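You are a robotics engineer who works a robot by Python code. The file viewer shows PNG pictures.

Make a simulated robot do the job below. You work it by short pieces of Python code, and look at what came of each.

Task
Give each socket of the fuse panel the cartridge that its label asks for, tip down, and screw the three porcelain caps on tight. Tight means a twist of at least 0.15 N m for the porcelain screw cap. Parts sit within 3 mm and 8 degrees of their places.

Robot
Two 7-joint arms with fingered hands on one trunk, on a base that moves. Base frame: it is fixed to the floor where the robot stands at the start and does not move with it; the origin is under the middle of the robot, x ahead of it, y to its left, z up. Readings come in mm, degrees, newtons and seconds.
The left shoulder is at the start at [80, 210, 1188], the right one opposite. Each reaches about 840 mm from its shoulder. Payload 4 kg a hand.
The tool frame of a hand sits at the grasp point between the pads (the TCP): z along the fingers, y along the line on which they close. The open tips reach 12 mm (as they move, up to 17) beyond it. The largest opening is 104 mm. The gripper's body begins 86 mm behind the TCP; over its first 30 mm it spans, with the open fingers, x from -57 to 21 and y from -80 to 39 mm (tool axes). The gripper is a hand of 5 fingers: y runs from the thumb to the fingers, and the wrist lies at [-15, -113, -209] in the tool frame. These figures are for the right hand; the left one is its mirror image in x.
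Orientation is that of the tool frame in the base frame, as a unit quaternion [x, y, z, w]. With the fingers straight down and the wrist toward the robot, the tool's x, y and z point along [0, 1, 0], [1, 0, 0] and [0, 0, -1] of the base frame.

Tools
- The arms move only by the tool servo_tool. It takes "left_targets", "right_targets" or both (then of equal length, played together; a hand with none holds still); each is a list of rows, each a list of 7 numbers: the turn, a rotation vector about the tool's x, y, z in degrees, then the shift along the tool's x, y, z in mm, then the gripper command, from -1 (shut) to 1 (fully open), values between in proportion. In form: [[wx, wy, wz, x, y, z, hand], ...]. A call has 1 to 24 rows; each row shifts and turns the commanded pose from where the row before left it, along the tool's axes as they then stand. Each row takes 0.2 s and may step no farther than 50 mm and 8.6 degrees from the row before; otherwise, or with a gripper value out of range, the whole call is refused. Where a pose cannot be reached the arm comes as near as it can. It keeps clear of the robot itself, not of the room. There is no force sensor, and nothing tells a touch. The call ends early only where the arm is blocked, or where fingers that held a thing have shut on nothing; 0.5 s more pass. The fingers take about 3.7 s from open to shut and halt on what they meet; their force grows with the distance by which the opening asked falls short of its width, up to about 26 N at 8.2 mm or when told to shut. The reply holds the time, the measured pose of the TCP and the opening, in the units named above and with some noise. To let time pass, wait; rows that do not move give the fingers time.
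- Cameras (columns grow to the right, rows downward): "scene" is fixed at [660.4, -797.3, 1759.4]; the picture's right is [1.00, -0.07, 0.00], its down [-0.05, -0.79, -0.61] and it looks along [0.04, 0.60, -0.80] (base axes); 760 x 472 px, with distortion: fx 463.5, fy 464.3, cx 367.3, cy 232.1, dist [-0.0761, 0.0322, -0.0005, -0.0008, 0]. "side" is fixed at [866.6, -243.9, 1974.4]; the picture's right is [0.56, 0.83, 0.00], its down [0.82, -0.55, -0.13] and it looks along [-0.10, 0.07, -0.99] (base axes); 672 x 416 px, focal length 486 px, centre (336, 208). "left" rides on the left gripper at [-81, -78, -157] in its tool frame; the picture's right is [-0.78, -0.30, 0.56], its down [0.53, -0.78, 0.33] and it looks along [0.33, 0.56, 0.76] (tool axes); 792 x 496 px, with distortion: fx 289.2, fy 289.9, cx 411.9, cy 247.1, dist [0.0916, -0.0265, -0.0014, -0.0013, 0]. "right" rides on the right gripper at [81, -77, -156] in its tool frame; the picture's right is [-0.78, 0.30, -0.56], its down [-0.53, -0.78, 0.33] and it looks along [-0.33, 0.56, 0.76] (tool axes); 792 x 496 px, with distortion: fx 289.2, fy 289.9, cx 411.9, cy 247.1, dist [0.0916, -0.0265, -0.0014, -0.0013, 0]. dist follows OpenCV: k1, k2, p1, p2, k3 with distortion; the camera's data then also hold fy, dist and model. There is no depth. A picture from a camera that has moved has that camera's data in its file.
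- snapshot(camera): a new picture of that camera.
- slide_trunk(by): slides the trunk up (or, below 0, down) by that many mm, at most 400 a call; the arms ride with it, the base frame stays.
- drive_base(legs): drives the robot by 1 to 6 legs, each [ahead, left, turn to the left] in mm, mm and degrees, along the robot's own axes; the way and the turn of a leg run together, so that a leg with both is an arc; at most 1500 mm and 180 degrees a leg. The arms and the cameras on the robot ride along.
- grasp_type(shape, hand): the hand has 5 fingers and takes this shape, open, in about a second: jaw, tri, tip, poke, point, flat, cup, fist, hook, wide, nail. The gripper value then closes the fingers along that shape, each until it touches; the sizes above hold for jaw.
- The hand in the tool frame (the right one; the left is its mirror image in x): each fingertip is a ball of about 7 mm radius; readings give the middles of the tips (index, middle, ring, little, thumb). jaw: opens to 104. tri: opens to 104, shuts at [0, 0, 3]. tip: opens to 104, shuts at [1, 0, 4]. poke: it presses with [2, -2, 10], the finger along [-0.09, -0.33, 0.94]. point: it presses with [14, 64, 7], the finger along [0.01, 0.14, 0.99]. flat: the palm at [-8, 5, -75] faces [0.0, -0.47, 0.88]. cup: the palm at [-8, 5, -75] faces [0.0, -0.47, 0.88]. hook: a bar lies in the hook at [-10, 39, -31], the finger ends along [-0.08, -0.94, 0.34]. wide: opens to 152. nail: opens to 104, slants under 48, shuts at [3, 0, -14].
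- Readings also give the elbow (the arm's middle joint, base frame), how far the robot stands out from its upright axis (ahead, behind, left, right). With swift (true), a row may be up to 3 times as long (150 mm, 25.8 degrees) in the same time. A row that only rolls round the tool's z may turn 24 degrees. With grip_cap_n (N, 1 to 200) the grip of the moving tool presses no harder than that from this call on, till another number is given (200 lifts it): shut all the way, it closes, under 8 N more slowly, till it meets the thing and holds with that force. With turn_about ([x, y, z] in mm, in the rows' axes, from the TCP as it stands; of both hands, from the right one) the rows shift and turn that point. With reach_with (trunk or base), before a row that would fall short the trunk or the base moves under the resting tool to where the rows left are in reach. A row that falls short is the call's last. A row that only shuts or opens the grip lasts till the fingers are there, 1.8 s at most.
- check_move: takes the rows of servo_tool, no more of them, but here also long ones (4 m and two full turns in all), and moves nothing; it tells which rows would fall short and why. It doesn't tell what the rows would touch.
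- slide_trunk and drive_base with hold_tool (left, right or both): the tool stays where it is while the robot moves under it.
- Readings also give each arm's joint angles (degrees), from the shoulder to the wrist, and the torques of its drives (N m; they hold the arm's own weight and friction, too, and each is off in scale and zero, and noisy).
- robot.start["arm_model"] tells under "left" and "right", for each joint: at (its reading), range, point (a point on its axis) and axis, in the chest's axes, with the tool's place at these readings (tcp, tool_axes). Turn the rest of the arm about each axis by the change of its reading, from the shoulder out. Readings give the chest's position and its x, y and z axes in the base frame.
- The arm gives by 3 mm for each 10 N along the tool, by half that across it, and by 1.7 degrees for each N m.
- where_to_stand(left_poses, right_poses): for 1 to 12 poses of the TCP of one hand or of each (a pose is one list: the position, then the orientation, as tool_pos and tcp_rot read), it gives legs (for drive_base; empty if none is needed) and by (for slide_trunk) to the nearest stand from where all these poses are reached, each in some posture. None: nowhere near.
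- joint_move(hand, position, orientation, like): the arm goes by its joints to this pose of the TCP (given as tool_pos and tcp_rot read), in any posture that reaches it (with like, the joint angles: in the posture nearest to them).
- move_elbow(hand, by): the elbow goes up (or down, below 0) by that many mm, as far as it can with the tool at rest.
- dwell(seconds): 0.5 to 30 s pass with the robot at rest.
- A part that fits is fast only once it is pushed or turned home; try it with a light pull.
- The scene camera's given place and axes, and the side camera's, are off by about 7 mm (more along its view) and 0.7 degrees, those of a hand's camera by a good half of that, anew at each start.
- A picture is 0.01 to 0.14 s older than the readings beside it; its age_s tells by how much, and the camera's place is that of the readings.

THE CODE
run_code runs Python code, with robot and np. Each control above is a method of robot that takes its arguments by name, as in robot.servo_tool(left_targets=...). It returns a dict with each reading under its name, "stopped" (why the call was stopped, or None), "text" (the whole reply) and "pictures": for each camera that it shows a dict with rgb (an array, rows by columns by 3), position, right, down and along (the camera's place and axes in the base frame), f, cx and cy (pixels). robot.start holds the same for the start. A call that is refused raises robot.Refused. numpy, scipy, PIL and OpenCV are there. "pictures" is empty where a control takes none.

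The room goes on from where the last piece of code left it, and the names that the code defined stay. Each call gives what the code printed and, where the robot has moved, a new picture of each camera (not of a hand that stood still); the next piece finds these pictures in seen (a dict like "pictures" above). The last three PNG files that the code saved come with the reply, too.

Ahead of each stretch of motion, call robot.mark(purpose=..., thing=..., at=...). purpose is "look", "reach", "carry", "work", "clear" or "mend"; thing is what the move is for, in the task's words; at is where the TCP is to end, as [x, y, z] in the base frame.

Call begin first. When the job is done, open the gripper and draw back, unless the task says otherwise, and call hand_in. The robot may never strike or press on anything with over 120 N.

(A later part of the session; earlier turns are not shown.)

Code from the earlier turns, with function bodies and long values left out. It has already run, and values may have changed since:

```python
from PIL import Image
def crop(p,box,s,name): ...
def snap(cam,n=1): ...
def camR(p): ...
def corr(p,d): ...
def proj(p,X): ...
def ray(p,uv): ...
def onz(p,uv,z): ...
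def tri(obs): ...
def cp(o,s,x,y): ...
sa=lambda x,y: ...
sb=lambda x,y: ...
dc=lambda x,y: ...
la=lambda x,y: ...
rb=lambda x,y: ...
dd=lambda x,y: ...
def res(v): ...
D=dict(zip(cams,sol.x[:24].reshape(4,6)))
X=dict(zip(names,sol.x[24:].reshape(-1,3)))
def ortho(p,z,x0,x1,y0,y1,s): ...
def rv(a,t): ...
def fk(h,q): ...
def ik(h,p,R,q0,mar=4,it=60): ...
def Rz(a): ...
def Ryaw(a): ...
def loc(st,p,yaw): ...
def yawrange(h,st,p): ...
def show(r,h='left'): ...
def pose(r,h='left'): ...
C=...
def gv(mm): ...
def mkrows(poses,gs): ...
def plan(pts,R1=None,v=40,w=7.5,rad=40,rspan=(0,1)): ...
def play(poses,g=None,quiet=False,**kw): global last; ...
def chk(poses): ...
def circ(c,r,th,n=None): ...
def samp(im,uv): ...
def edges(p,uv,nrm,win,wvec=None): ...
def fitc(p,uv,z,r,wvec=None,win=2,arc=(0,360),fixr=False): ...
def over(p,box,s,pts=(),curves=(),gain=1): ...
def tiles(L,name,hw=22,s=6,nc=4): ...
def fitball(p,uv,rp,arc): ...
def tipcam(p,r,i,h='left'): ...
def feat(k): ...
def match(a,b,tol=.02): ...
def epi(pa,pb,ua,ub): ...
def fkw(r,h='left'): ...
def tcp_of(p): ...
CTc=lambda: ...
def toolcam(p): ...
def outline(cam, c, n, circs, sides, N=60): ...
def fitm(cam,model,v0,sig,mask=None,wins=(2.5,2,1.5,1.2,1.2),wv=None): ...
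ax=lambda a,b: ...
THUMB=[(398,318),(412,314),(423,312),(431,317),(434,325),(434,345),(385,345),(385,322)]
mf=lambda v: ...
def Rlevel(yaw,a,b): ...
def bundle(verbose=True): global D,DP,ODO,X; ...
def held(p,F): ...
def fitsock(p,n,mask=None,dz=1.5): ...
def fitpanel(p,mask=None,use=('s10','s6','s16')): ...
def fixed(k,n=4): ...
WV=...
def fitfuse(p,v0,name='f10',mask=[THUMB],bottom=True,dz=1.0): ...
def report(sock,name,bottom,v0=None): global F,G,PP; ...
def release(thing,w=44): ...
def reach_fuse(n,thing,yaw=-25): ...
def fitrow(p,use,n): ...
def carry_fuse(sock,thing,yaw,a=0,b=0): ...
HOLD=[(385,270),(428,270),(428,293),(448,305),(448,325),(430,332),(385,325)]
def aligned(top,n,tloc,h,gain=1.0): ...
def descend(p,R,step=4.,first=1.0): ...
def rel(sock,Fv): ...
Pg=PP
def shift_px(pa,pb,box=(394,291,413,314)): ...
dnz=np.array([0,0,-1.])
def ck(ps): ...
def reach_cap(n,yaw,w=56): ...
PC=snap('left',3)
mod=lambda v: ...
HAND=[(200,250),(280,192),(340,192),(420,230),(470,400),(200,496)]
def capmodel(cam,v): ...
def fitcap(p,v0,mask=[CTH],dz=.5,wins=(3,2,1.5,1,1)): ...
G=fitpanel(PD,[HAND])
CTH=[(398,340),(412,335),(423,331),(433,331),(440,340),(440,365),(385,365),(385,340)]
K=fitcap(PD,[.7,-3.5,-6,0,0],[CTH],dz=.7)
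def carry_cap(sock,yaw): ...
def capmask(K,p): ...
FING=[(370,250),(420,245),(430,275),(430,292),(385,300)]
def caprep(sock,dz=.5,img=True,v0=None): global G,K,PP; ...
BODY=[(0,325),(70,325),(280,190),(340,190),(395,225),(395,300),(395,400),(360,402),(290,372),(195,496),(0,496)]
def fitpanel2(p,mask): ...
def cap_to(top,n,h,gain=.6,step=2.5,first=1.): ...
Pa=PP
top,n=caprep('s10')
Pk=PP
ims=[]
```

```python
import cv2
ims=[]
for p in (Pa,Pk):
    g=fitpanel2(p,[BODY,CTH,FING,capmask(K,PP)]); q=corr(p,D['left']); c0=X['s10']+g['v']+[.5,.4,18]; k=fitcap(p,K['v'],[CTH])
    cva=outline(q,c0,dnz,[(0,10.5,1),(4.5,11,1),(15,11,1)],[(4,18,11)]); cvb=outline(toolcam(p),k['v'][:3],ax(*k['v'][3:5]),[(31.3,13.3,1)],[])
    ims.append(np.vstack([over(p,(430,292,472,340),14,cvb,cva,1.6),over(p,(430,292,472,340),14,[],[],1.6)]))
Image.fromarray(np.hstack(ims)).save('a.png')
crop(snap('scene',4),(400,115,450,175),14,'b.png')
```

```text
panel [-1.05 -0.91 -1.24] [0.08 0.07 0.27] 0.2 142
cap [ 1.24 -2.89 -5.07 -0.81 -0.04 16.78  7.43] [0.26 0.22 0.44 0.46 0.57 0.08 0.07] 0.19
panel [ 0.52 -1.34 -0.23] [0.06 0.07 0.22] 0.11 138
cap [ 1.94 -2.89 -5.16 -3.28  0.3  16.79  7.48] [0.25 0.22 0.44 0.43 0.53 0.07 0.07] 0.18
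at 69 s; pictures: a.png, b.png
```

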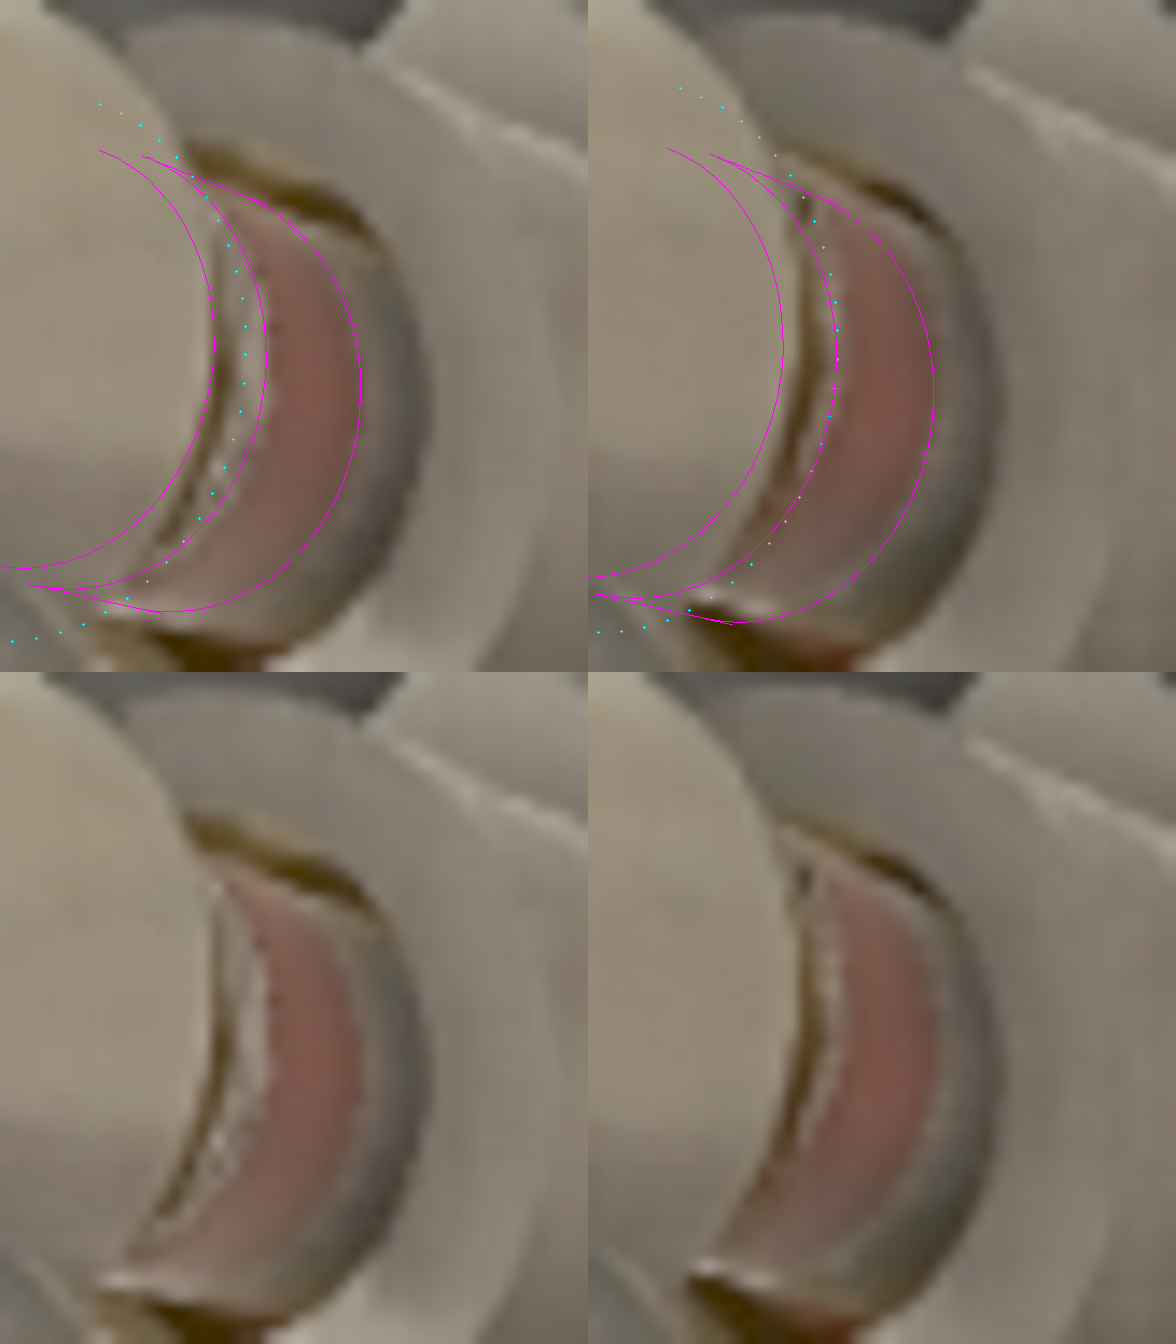

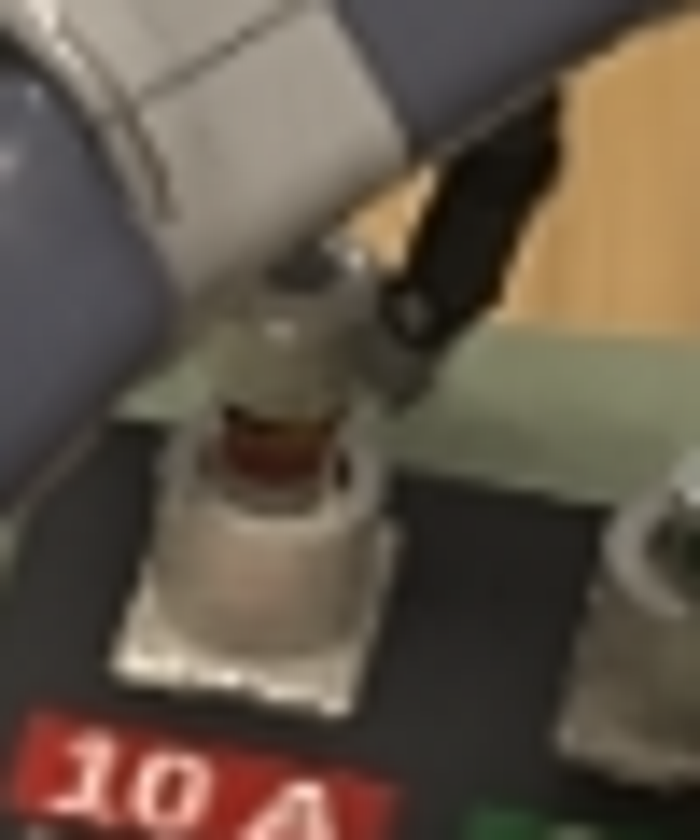

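```python
robot.mark(purpose='carry',thing='porcelain screw cap',at=[860,103,941])
p0=C['p'].copy()
r=play([(p0+d,C['R']) for d in ([.4,.5,.6],[.9,1.0,.7],[1.3,1.6,.5],[1.3,1.6,0])])
top,n=caprep('s10'); print(shift_px(Pa,PP,(388,292,425,332)))
Image.fromarray(over(PP,(430,292,472,340),14,[],[],1.6)).save('b.png')
```

```text
t 69.9 stopped None pos [860.0, 106.4, 961.4] open 20.0 eul [  0.82  -0.13 140.05]
  q [20.6, 64.1, 71.3, 63.5, -95.0, -102.5, 99.4] tau [0.55, 10.6, -4.47, 1.49, -0.15, 0.0, 0.13] elbow [702.2, -161.4, 1142.1] chest [263.2, -137.0, 1277.9]
  tips [[-7.8, 14.6, 3.9], [7.6, 15.8, 4.7], [24.7, -3.4, -66.2], [36.8, -6.1, -70.5], [-0.4, -26.1, 2.6]]
  err [-0.92  2.57  2.3 ] [-0.13  0.19  0.05]
cap [ 1.57 -2.86 -5.13 -1.76  0.2  16.78  7.47] [0.26 0.22 0.44 0.5  0.6  0.08 0.07] 0.19
panel [-0.83 -0.76 -1.72] [0.07 0.07 0.24] 0.2 142
  top [ 0.29 -0.07 47.59] tilt [0.28 1.  ] sleeve end [ 0.44  0.47 16.3 ]
(array([-0.3,  0.1]), 0.98)
at 70 s; pictures: scene, side, a.png, b.png
```

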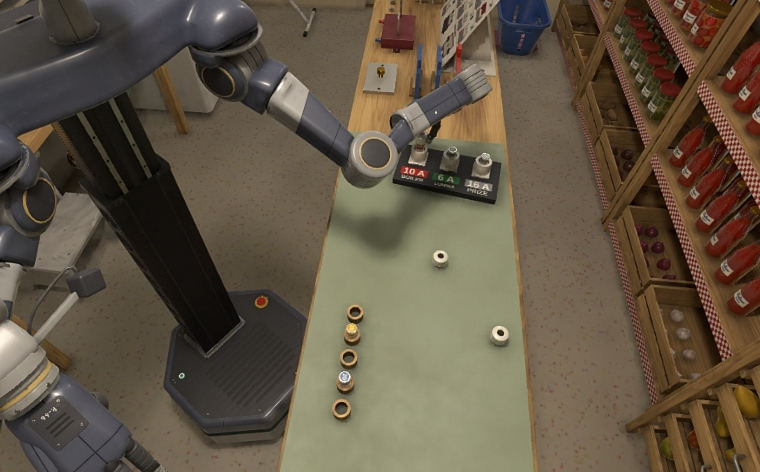

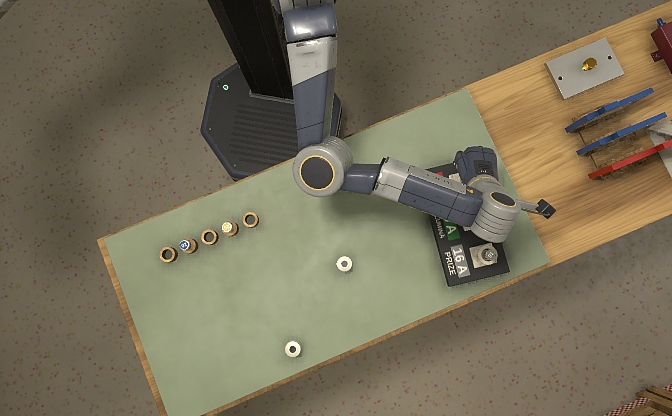

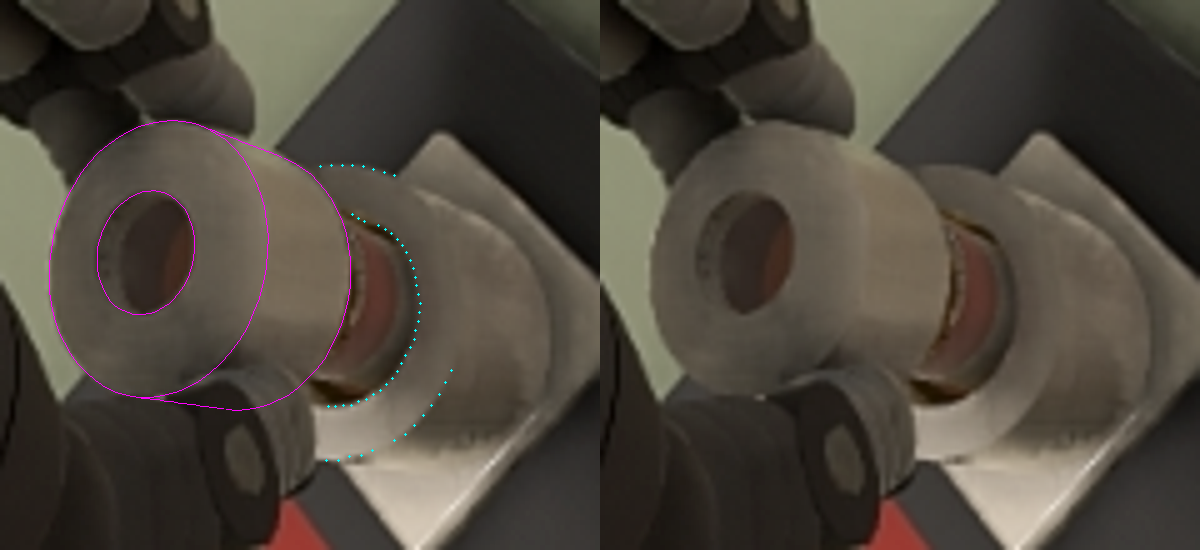

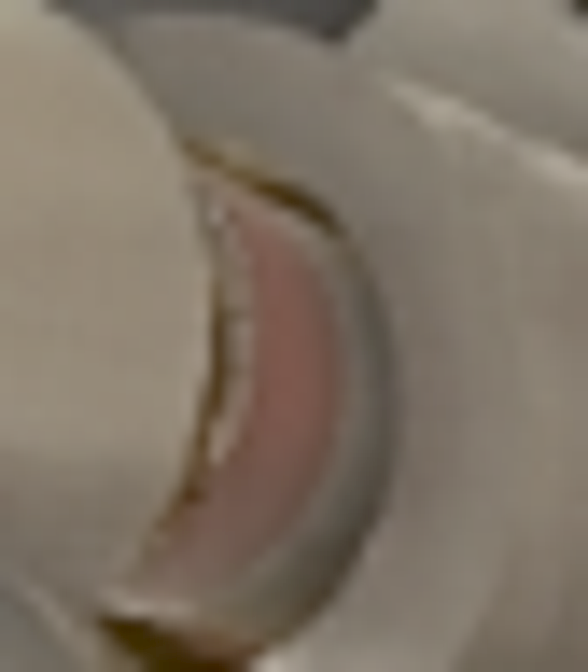

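```python
def fitband(p,sock,nm,g=None,k=None):
    k=K if k is None else k
    g=fitpanel2(p,[BODY,CTH,FING,capmask(k,p)]) if g is None else g; q=corr(p,D['left']); c0=X[sock]+g['v']
    def mod(v):
        top=c0+[v[0],v[1],18]; n=np.array([-v[0]/38,-v[1]/38,-1.])
        o=outline(q,top,n,[(15,11,1)],[(12,19,11)]); o[0]=o[0][3:-3]; return o
    f=fitm(q,mod,[.5,.8],[2,2],[CTH],wins=(2,1.5,1.2,1.2),wv={0:WV[nm][1]}); print('head at',f['v'],f['sd'],round(f['mad'],2)); return f
ims=[]
for p in (Pa,Pk,PP):
    f=fitband(p,'s10','f10'); ims.append(over(p,(432,296,468,342),11,[f['e']],f['cv'],1.6))
Image.fromarray(np.hstack(ims)).save('a.png')
```

```text
panel [-1.05 -0.91 -1.24] [0.08 0.07 0.27] 0.2 142
head at [0.9  0.11] [0.2  0.18] 0.3
panel [ 0.52 -1.34 -0.23] [0.06 0.07 0.22] 0.11 138
head at [0.33 2.13] [0.2  0.16] 0.21
panel [-0.83 -0.76 -1.72] [0.07 0.07 0.24] 0.2 142
head at [1.03 1.82] [0.22 0.16] 0.2
at 70 s; pictures: a.png
```

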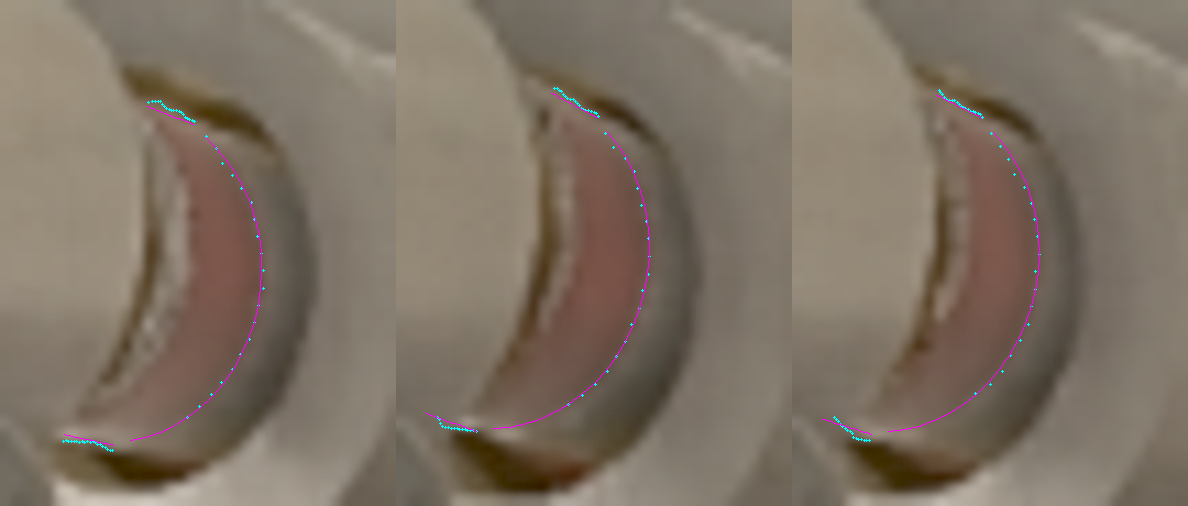

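```python
p0=C['p'].copy()
r=play([(p0+d,C['R']) for d in ([0,.7,.3],[.1,1.4,.3],[.1,1.9,0],[.1,1.9,-.8])])
top,n=caprep('s10'); print(shift_px(Pa,PP,(388,292,425,332))); f=fitband(PP,'s10','f10',G)
Image.fromarray(over(PP,(430,292,472,340),14,[],[],1.6)).save('b.png')
```

```text
t 70.9 stopped None pos [860.0, 107.0, 959.8] open 20.9 eul [  0.82  -0.13 140.05]
  q [21.0, 64.1, 71.3, 62.9, -94.9, -102.4, 99.7] tau [0.7, 9.45, -3.94, 1.7, -0.03, 0.1, 0.06] elbow [703.0, -159.7, 1141.7] chest [262.9, -137.1, 1277.9]
  tips [[-10.2, 13.9, 4.0], [9.3, 15.1, 3.6], [24.7, -3.4, -66.2], [36.8, -6.1, -70.5], [1.3, -25.4, 3.5]]
  err [-1.02  1.27  1.5 ] [-0.13  0.19  0.05]
cap [ 2.6  -3.03 -5.2  -2.49  1.81 16.83  7.52] [0.26 0.22 0.44 0.47 0.56 0.08 0.07] 0.19
panel [-0.3  -1.96 -0.69] [0.07 0.08 0.23] 0.2 144
  top [ 0.73  0.08 46.56] tilt [-0.4   2.55] sleeve end [ 0.51  1.48 15.29]
(array([-1.8,  1. ]), 0.97)
head at [0.97 2.38] [0.21 0.18] 0.19
at 71 s; pictures: scene, side, a.png, b.png
```

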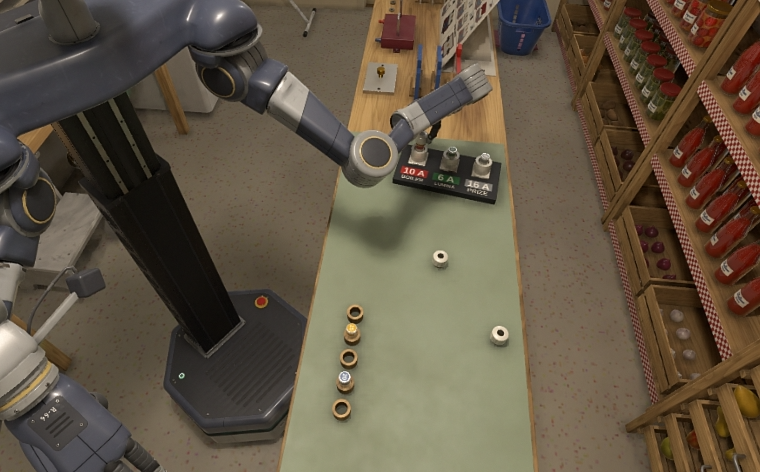

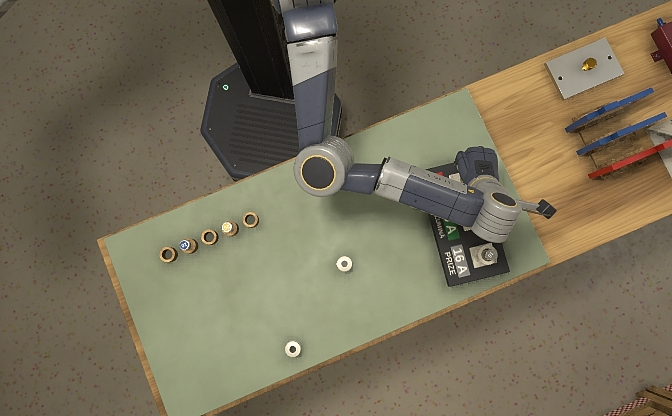

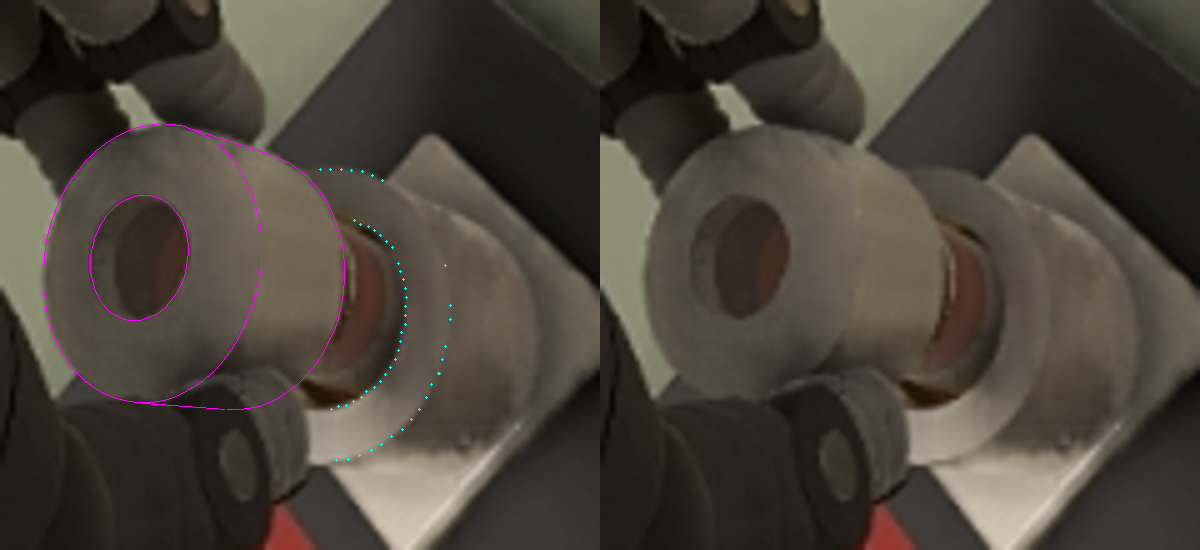

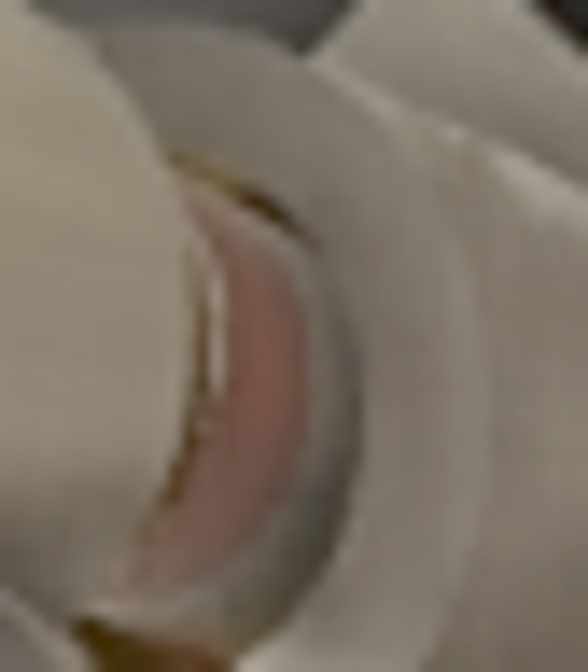

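```python
def wrench(r,base,at=(0,0,20)):
    t,R,pts,axs=fk('left',r['left_joint angles']); A=np.array(r['chest axes']).T; c=t+R@at
    J=np.cross(axs,(c-pts)/1000)@A.T; Jz=axs@A.T[:,2]; d=np.array(r['left_joint torques'])-base; w=1/np.array([.4,.6,.45,.45,.1,.13,.05])
    M=np.c_[J,Jz]*w[:,None]; f=np.linalg.lstsq(M,d*w,rcond=None)[0]; print('force by the hand',f[:3],'twist',round(f[3],2),'sd',np.sqrt(np.diag(np.linalg.inv(M.T@M)))); return f
B140=np.array([1.0,11.1,-5.3,2.0,-.66,-.37,.07]); wrench(last,B140)
p0=C['p'].copy()
r=play([(p0+d,C['R']) for d in ([0,0,1.5],[0,0,2.8])]); wrench(r,B140)
top,n=caprep('s10'); f=fitband(PP,'s10','f10',G)
Image.fromarray(over(PP,(430,292,472,340),14,[],[],1.6)).save('b.png')
```

```text
force by the hand [ 1.15  0.79 -5.57] twist -0.03 sd [0.49 0.5  0.97 0.06]
t 71.4 stopped None pos [859.9, 107.1, 960.2] open 20.9 eul [  0.87  -0.03 140.05]
  q [20.9, 64.1, 71.2, 63.2, -94.9, -102.5, 99.4] tau [0.35, 10.9, -4.5, 2.35, -0.34, -0.2, 0.04] elbow [703.0, -159.7, 1141.7] chest [263.8, -136.6, 1277.7]
  tips [[-10.2, 13.9, 4.0], [9.3, 15.1, 3.6], [24.7, -3.4, -66.2], [36.8, -6.1, -70.5], [1.3, -25.4, 3.5]]
  err [-1.12  1.37 -0.9 ] [-0.23  0.14  0.05]
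force by the hand [ 0.67 -0.28 -1.64] twist -0.02 sd [0.49 0.5  0.97 0.06]
cap [ 2.38 -3.01 -5.17 -2.12  1.29 16.81  7.5 ] [0.26 0.22 0.44 0.48 0.57 0.08 0.07] 0.19
panel [-0.3  -2.07 -0.57] [0.07 0.08 0.23] 0.19 132
  top [ 0.69  0.48 46.87] tilt [-0.25  1.86] sleeve end [ 0.56  1.49 15.58]
head at [0.91 2.54] [0.23 0.19] 0.19
at 71 s; pictures: scene, side, a.png, b.png
```

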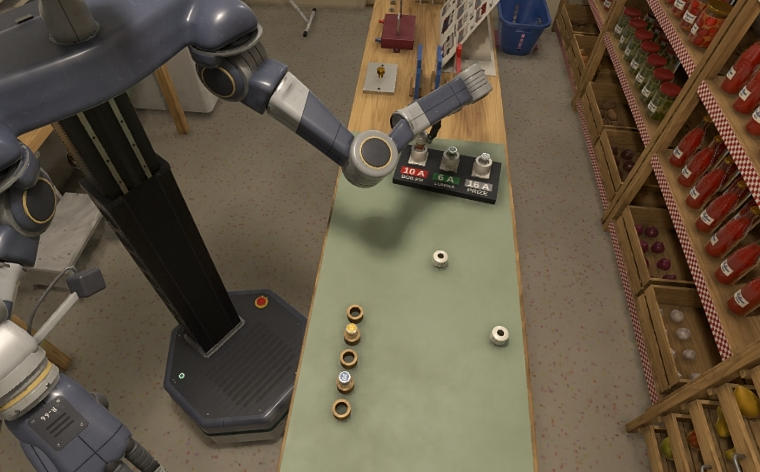

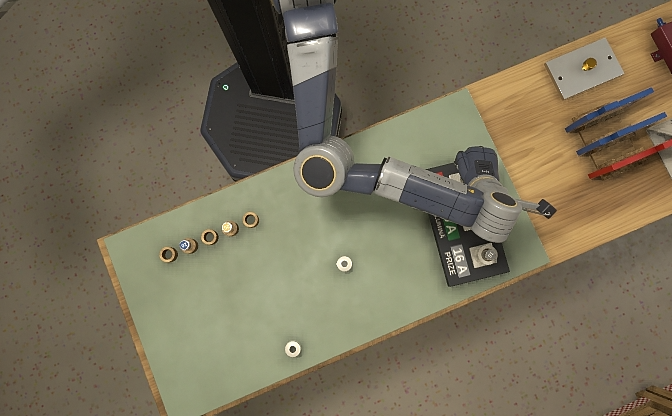

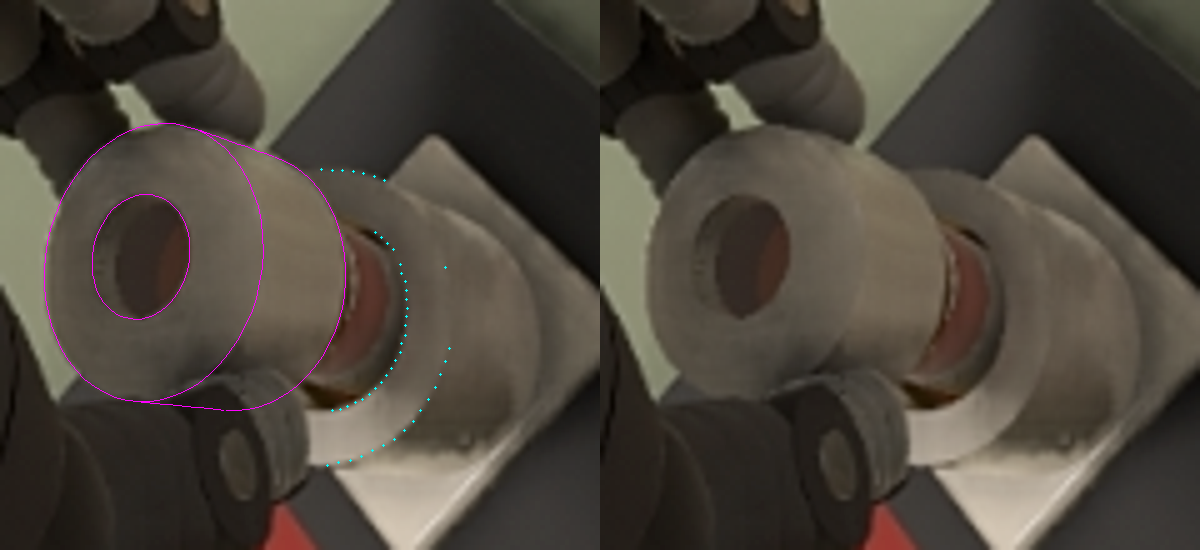

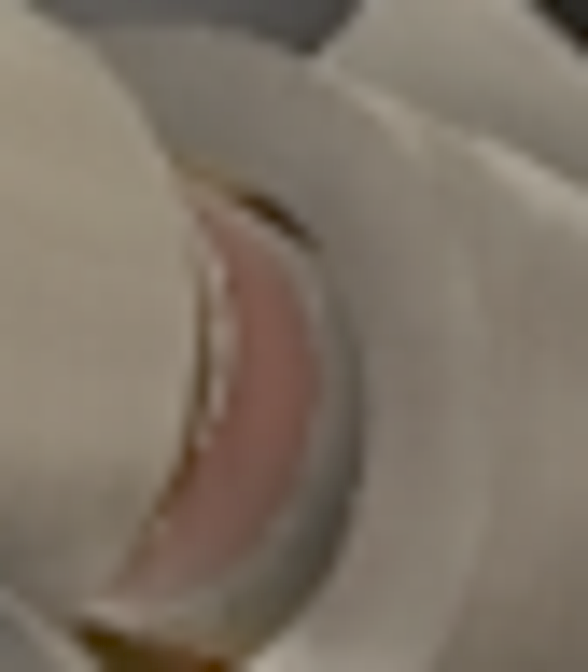

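```python
p0=C['p'].copy()
r=play([(p0+d,C['R']) for d in ([0,.2,1.0],[0,.4,1.8])]); wrench(r,B140)
top,n=caprep('s10'); f=fitband(PP,'s10','f10',G)
Image.fromarray(over(PP,(430,292,472,340),14,[],[],1.6)).save('b.png')
```

```text
t 72.3 stopped None pos [859.7, 107.6, 961.7] open 20.9 eul [  0.87  -0.03 140.05]
  q [21.0, 64.2, 71.1, 63.4, -94.9, -102.6, 99.0] tau [1.33, 11.43, -5.48, 1.65, -0.69, -0.32, 0.04] elbow [703.6, -160.0, 1140.3] chest [264.1, -136.5, 1277.8]
  tips [[-10.2, 13.9, 4.0], [9.3, 15.1, 3.6], [24.7, -3.4, -66.2], [36.8, -6.1, -70.5], [1.3, -25.4, 3.5]]
  err [-1.32  1.47 -1.2 ] [-0.23  0.14  0.05]
force by the hand [0.11 0.18 0.19] twist -0.05 sd [0.49 0.5  0.97 0.06]
cap [ 2.13 -2.97 -5.02 -1.36  1.03 16.78  7.44] [0.26 0.23 0.44 0.52 0.62 0.08 0.07] 0.2
panel [-0.95 -1.46 -0.3 ] [0.07 0.08 0.24] 0.2 140
  top [ 0.95  1.62 48.82] tilt [-0.51  1.05] sleeve end [ 0.67  2.19 17.52]
head at [ 0.26 -0.96] [0.22 0.29] 0.12
at 72 s; pictures: scene, side, a.png, b.png
```

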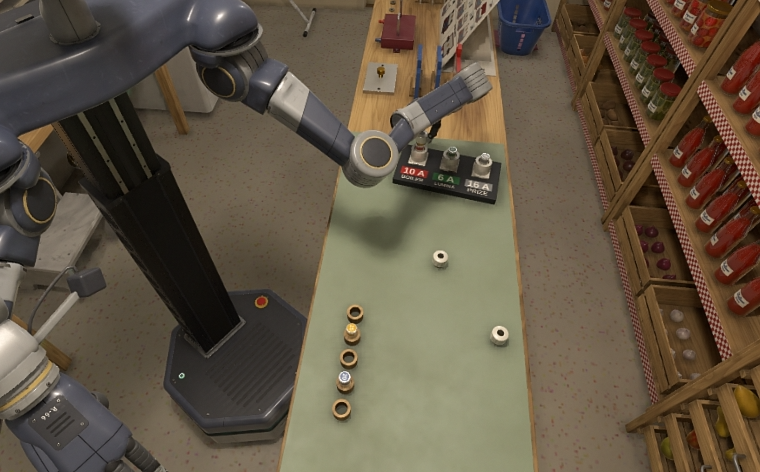

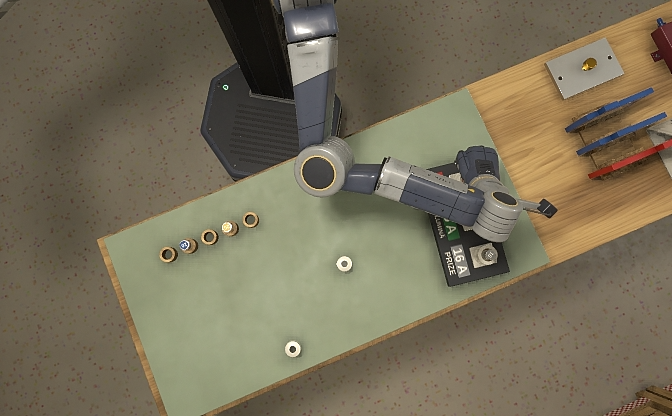

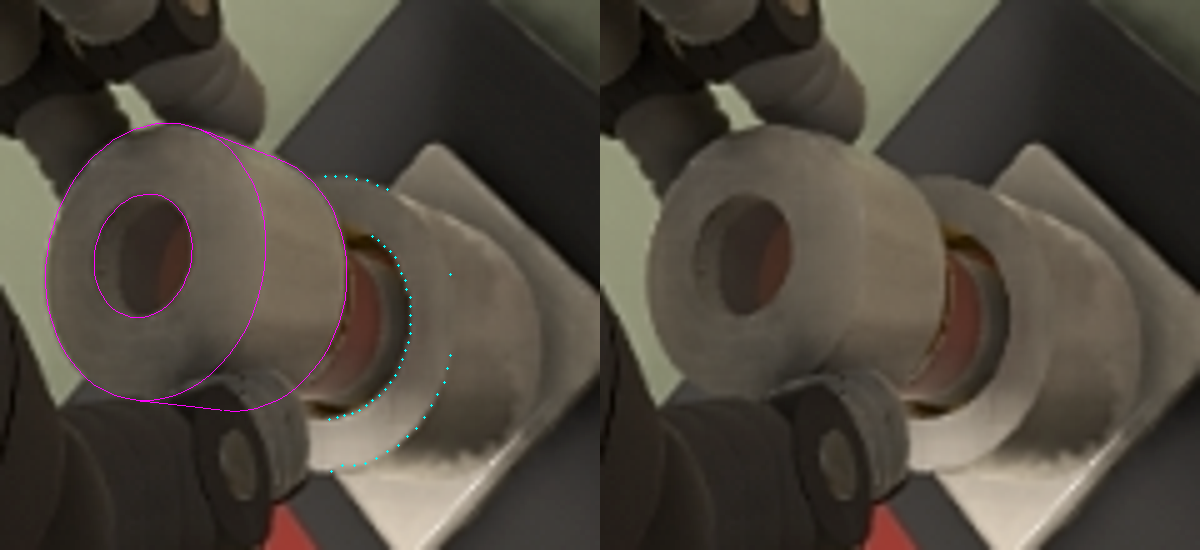

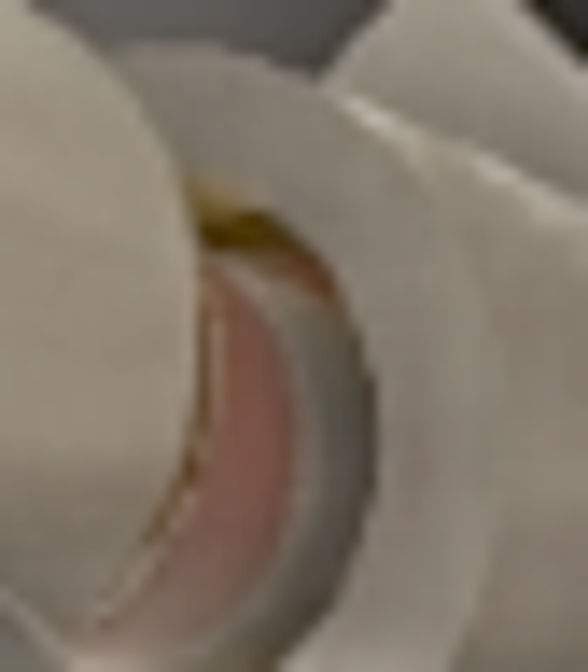

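```python
def fitband(p,sock,nm,g=None,k=None,v0=(0,0)):
    k=K if k is None else k
    g=fitpanel2(p,[BODY,CTH,FING,capmask(k,p)]) if g is None else g; q=corr(p,D['left']); c0=X[sock]+g['v']
    def mod(v):
        top=c0+[v[0],v[1],18]; n=np.array([0,0,-1.])
        o=outline(q,top,n,[(15,11,1)],[(12,22,v[2])]); o[0]=o[0][4:-4]; return o
    f=fitm(q,mod,[*v0,11.1],[2,2,.3],[CTH],wins=(2,1.5,1.2,1.2),wv={0:WV[nm][1]}); print('body at',f['v'],f['sd'],round(f['mad'],2)); return f
top,n=caprep('s10'); ims=[]
for p in (Pa,PP):
    f=fitband(p,'s10','f10'); ims.append(over(p,(428,296,470,346),12,[f['e']],f['cv'],1.6))
Image.fromarray(np.hstack(ims)).save('b.png')
```

```text
cap [ 2.19 -2.93 -4.92 -1.39  1.16 16.8   7.44] [0.26 0.23 0.45 0.52 0.63 0.08 0.07] 0.2
panel [-0.97 -1.47 -0.35] [0.07 0.08 0.24] 0.2 141
  top [ 0.89  1.61 48.77] tilt [-0.59  1.15] sleeve end [ 0.56  2.24 17.47]
panel [-1.05 -0.92 -1.26] [0.08 0.07 0.26] 0.19 144
body at [ 0.58  0.13 11.27] [0.15 0.08 0.08] 0.1
panel [-0.97 -1.47 -0.35] [0.07 0.08 0.24] 0.2 141
body at [ 0.17 -0.74 11.25] [0.16 0.15 0.15] 0.15
at 72 s; pictures: a.png, b.png
```

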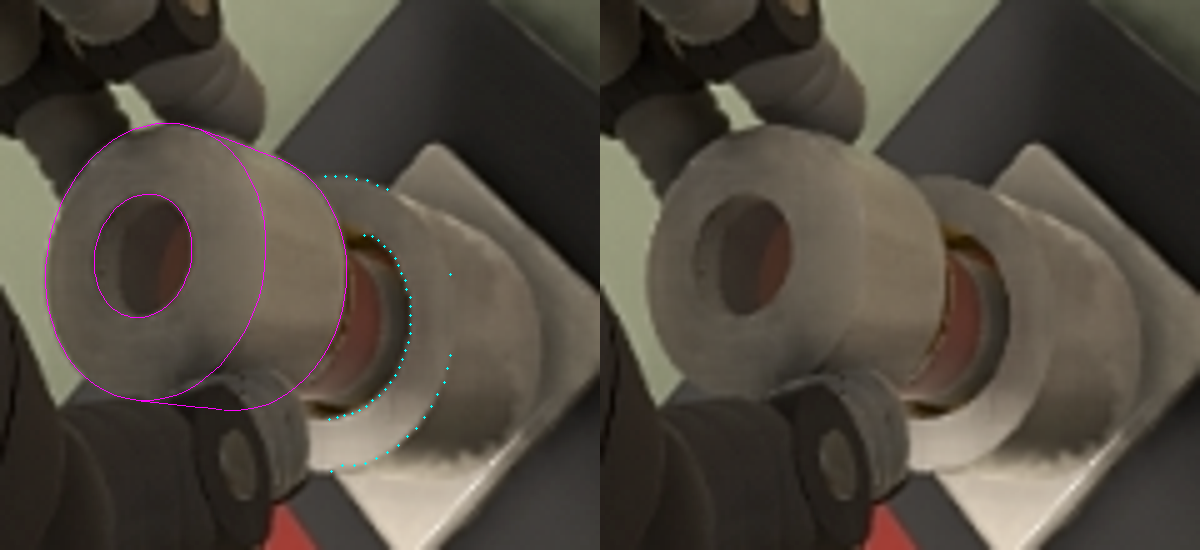

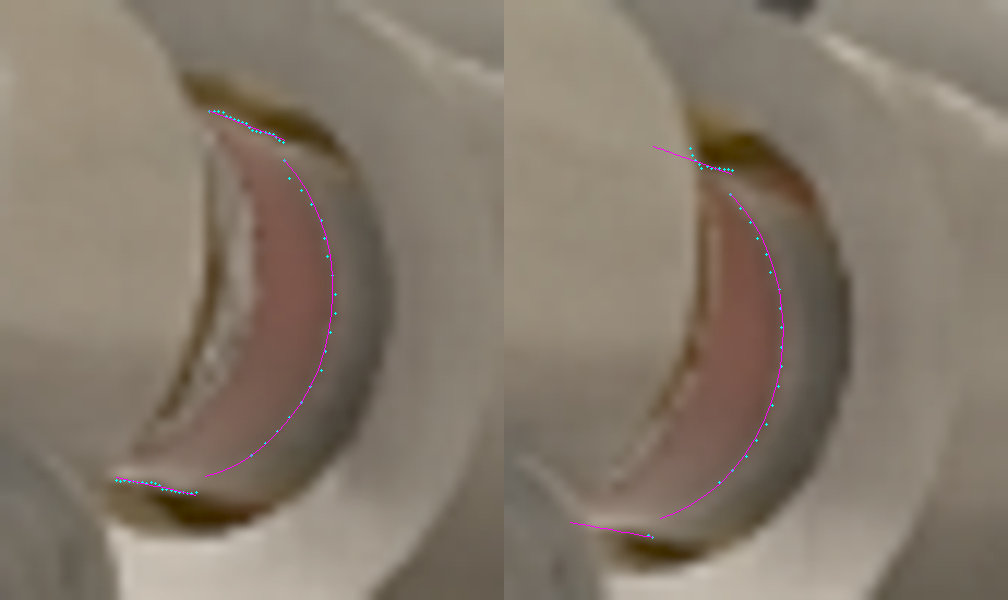

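```python
robot.mark(purpose='mend',thing='porcelain screw cap',at=[860,103,941])
head=np.array([.15,-.55,0])
loc_=K['v'][:3]+30*ax(*K['v'][3:5]); p,R=aligned(top+30*n-head,n,loc_,19.3,.6)
r=play([((C['p']+p)/2+[0,0,.4],R),(p,R),(p,R)])
top,n=caprep('s10'); f=fitband(PP,'s10','f10',G)
Image.fromarray(over(PP,(428,296,470,346),12,[],[],1.6)).save('b.png')
```

```text
t 72.9 stopped None pos [859.9, 105.3, 962.8] open 20.7 eul [  1.01   0.54 140.06]
  q [20.6, 64.3, 71.2, 64.3, -94.5, -102.6, 98.6] tau [1.05, 11.23, -5.26, 2.19, -0.78, -0.57, 0.09] elbow [702.1, -159.8, 1138.0] chest [264.0, -136.5, 1277.8]
  tips [[-8.7, 15.1, 4.7], [8.7, 15.1, 3.9], [24.7, -3.4, -66.2], [36.8, -6.1, -70.5], [-0.2, -25.1, 3.1]]
  err [-0.54  1.63 -0.58] [-0.01  0.15  0.05]
cap [ 1.9  -2.87 -4.83 -1.29  0.49 16.79  7.47] [0.26 0.23 0.44 0.53 0.6  0.08 0.07] 0.18
panel [-1.56 -0.87 -0.4 ] [0.07 0.08 0.23] 0.11 147
  top [ 0.4  -0.53 49.62] tilt [0.23 0.22] sleeve end [ 0.53 -0.41 18.32]
body at [ 0.24 -0.7  11.27] [0.17 0.09 0.09] 0.19
at 73 s; pictures: scene, side, a.png, b.png
```

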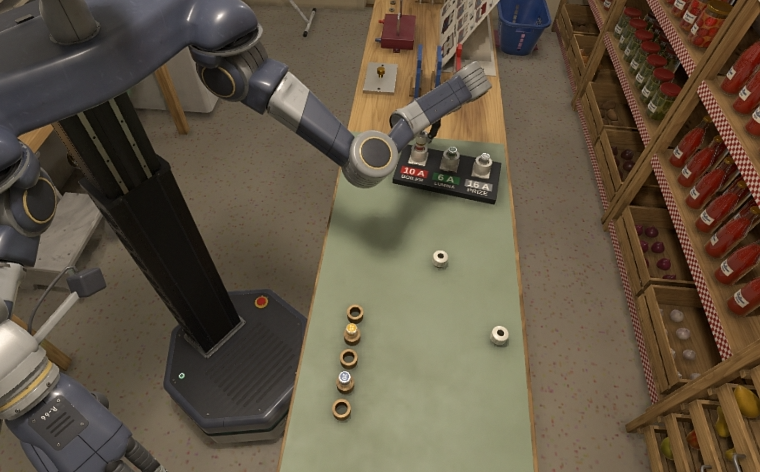

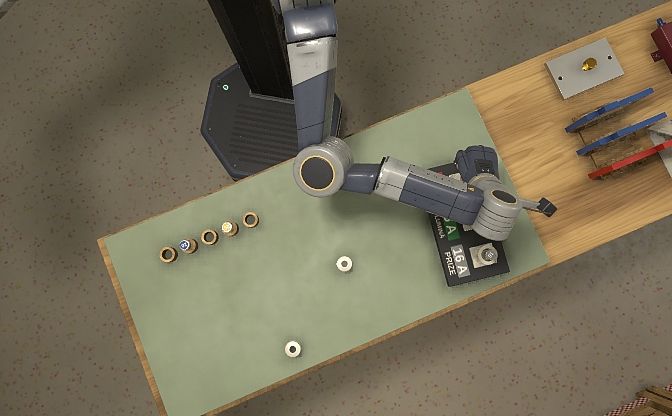

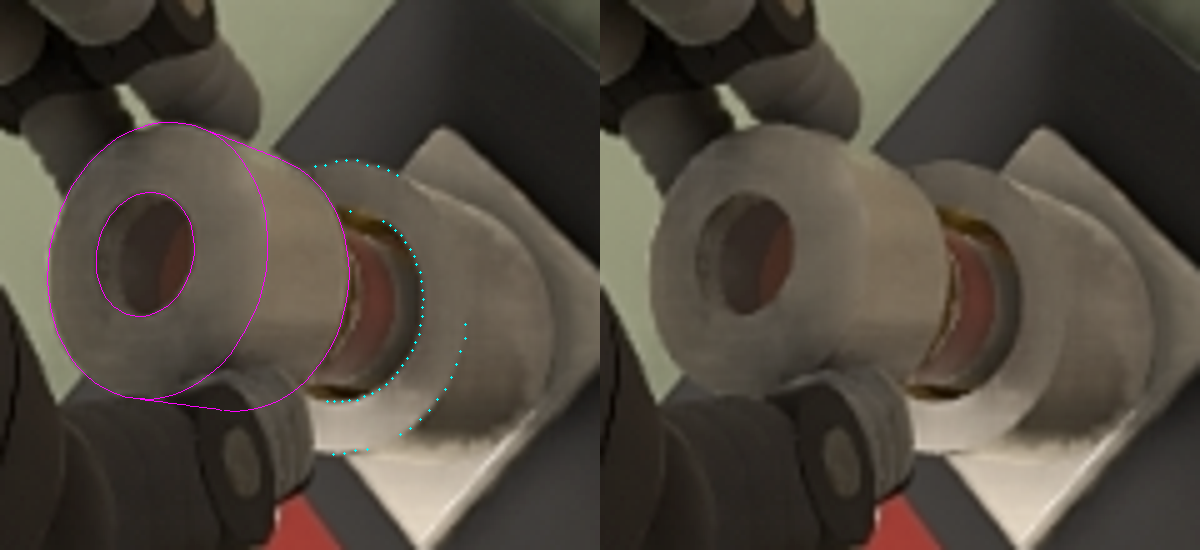

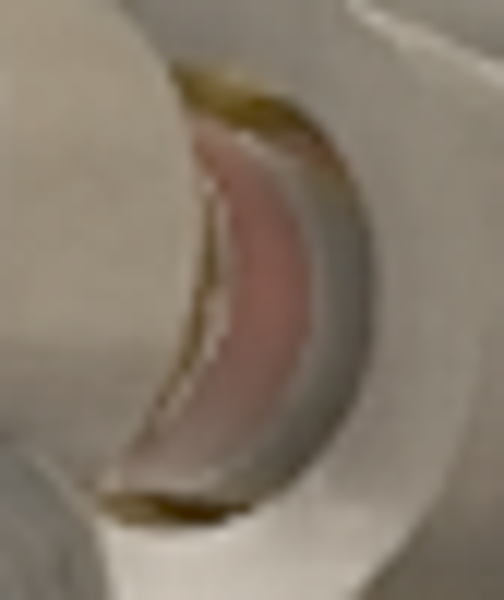

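```python
robot.mark(purpose='carry',thing='porcelain screw cap',at=[860,104,941])
Pa=PP; p0=C['p'].copy()
r=play([(p0+d,C['R']) for d in ([-.2,-.1,-1],[-.2,-.1,-2.4],[-.2,-.1,-4],[-.2,-.1,-5.5])]); wrench(r,B140)
top,n=caprep('s10',v0=[*K['v'][:2],-5.3,*K['v'][3:5]]); f=fitband(PP,'s10','f10',G)
```

```text
t 73.9 stopped None pos [859.4, 104.4, 960.6] open 20.7 eul [  0.81   0.38 140.16]
  q [20.4, 64.0, 71.3, 64.1, -94.3, -102.5, 99.1] tau [0.65, 9.78, -3.71, 1.87, -0.04, -0.32, 0.01] elbow [703.5, -160.3, 1141.0] chest [263.4, -136.7, 1277.9]
  tips [[-8.7, 15.1, 4.7], [8.7, 15.1, 3.9], [24.7, -3.4, -66.2], [36.8, -6.1, -70.5], [-0.2, -25.1, 3.1]]
  err [-0.84  0.83  2.72] [0.24 0.14 0.16]
force by the hand [ 0.11 -0.33 -4.89] twist -0.01 sd [0.49 0.5  0.98 0.06]
cap [ 1.99 -3.02 -5.23 -1.78  1.41 16.8   7.48] [0.26 0.23 0.44 0.5  0.59 0.08 0.07] 0.2
panel [-1.76 -1.16 -0.44] [0.06 0.07 0.22] 0.1 143
  top [ 0.01 -1.6  47.62] tilt [-0.21  1.36] sleeve end [-0.1  -0.86 16.33]
body at [-0.6  -0.52 11.23] [0.16 0.09 0.09] 0.11
at 74 s; pictures: scene, side, a.png
```

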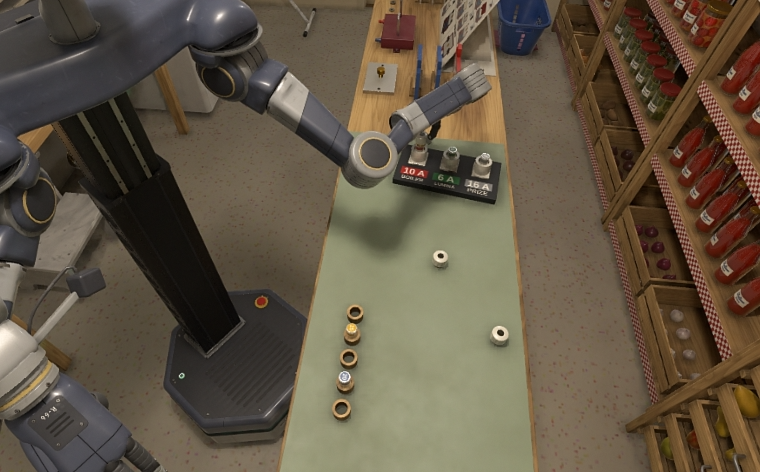

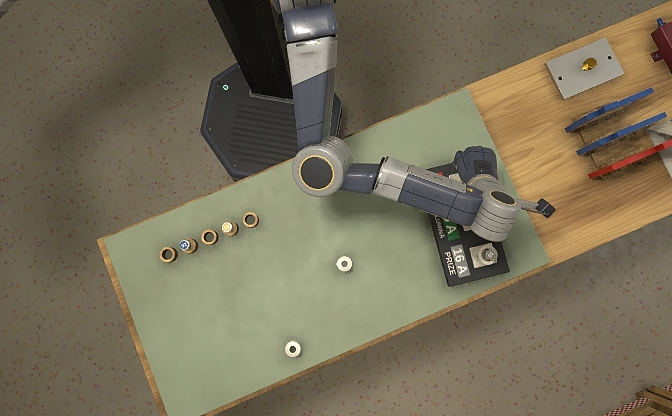

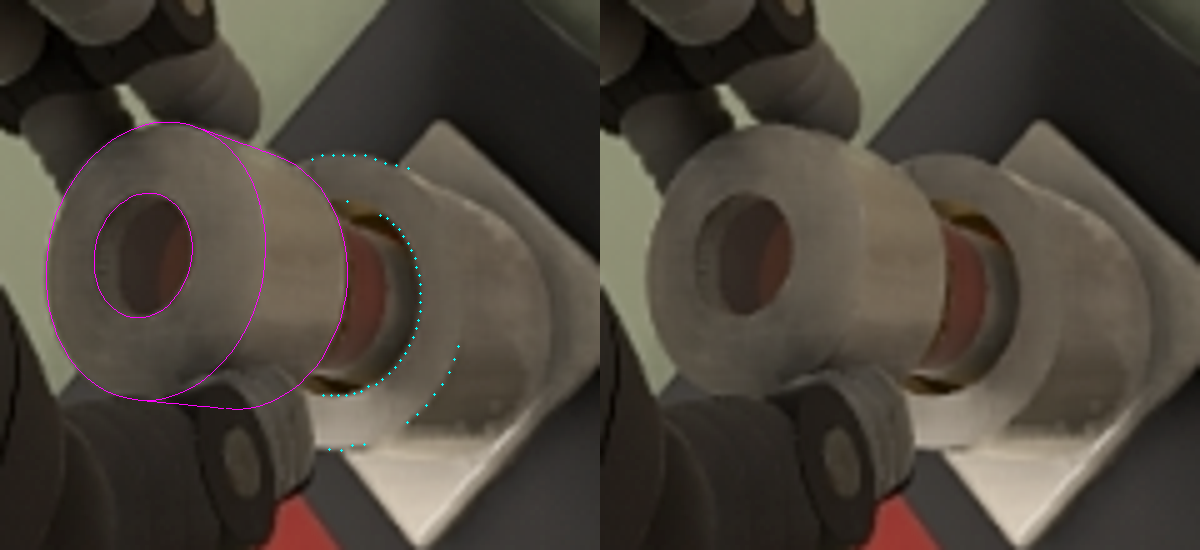

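```python
def fitcap(p,v0,mask=None,dz=.15,wins=(3,2,1.5,1,1)):
    cam=toolcam(p); F=fitm(cam,lambda v:capmodel(cam,v),[*v0[:5],16.7,7.4],[5,5,dz,10,10,.2,.2],mask,wins=wins); print('cap',F['v'],F['sd'],round(F['mad'],2)); return F
ZIN=-6.5
def cr(sock,nm=None):
    top,n=caprep(sock,dz=.1,v0=[*K['v'][:2],ZIN,*K['v'][3:5]])
    f=fitband(PP,sock,nm,G) if nm else None
    return top,n
robot.mark(purpose='mend',thing='porcelain screw cap',at=[859,104,941])
p0=C['p'].copy()
r=play([(p0+d,C['R']) for d in ([0,0,2.8],[-.3,0,4.8],[-1.1,0,5.0],[-1.1,0,4.7])]); wrench(r,B140)
top,n=cr('s10','f10')
```

```text
t 74.7 stopped None pos [858.9, 103.6, 962.1] open 20.7 eul [  1.01   0.54 140.06]
  q [20.3, 64.0, 71.2, 64.5, -94.3, -102.7, 98.7] tau [0.87, 10.4, -5.18, 2.4, -0.71, -0.42, 0.09] elbow [700.8, -160.4, 1141.9] chest [264.1, -136.5, 1277.7]
  tips [[-8.7, 15.1, 4.7], [8.7, 15.1, 3.9], [24.7, -3.4, -66.2], [36.8, -6.1, -70.5], [-0.2, -25.1, 3.1]]
  err [-0.24  0.03 -0.48] [-0.01  0.15  0.05]
force by the hand [-0.46  0.19 -0.46] twist 0.03 sd [0.49 0.5  0.98 0.06]
cap [ 1.02 -3.66 -6.49 -1.58  0.83 16.58  7.45] [0.11 0.1  0.1  0.56 0.63 0.07 0.08] 0.19
panel [-1.05 -1.69 -1.09] [0.06 0.07 0.22] 0.11 148
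  top [ 1.05 -1.65 49.88] tilt [0.17 0.61] sleeve end [ 1.14 -1.31 18.59]
body at [ 0.31 -0.67 11.25] [0.15 0.09 0.08] 0.11
at 75 s; pictures: scene, side, a.png
```

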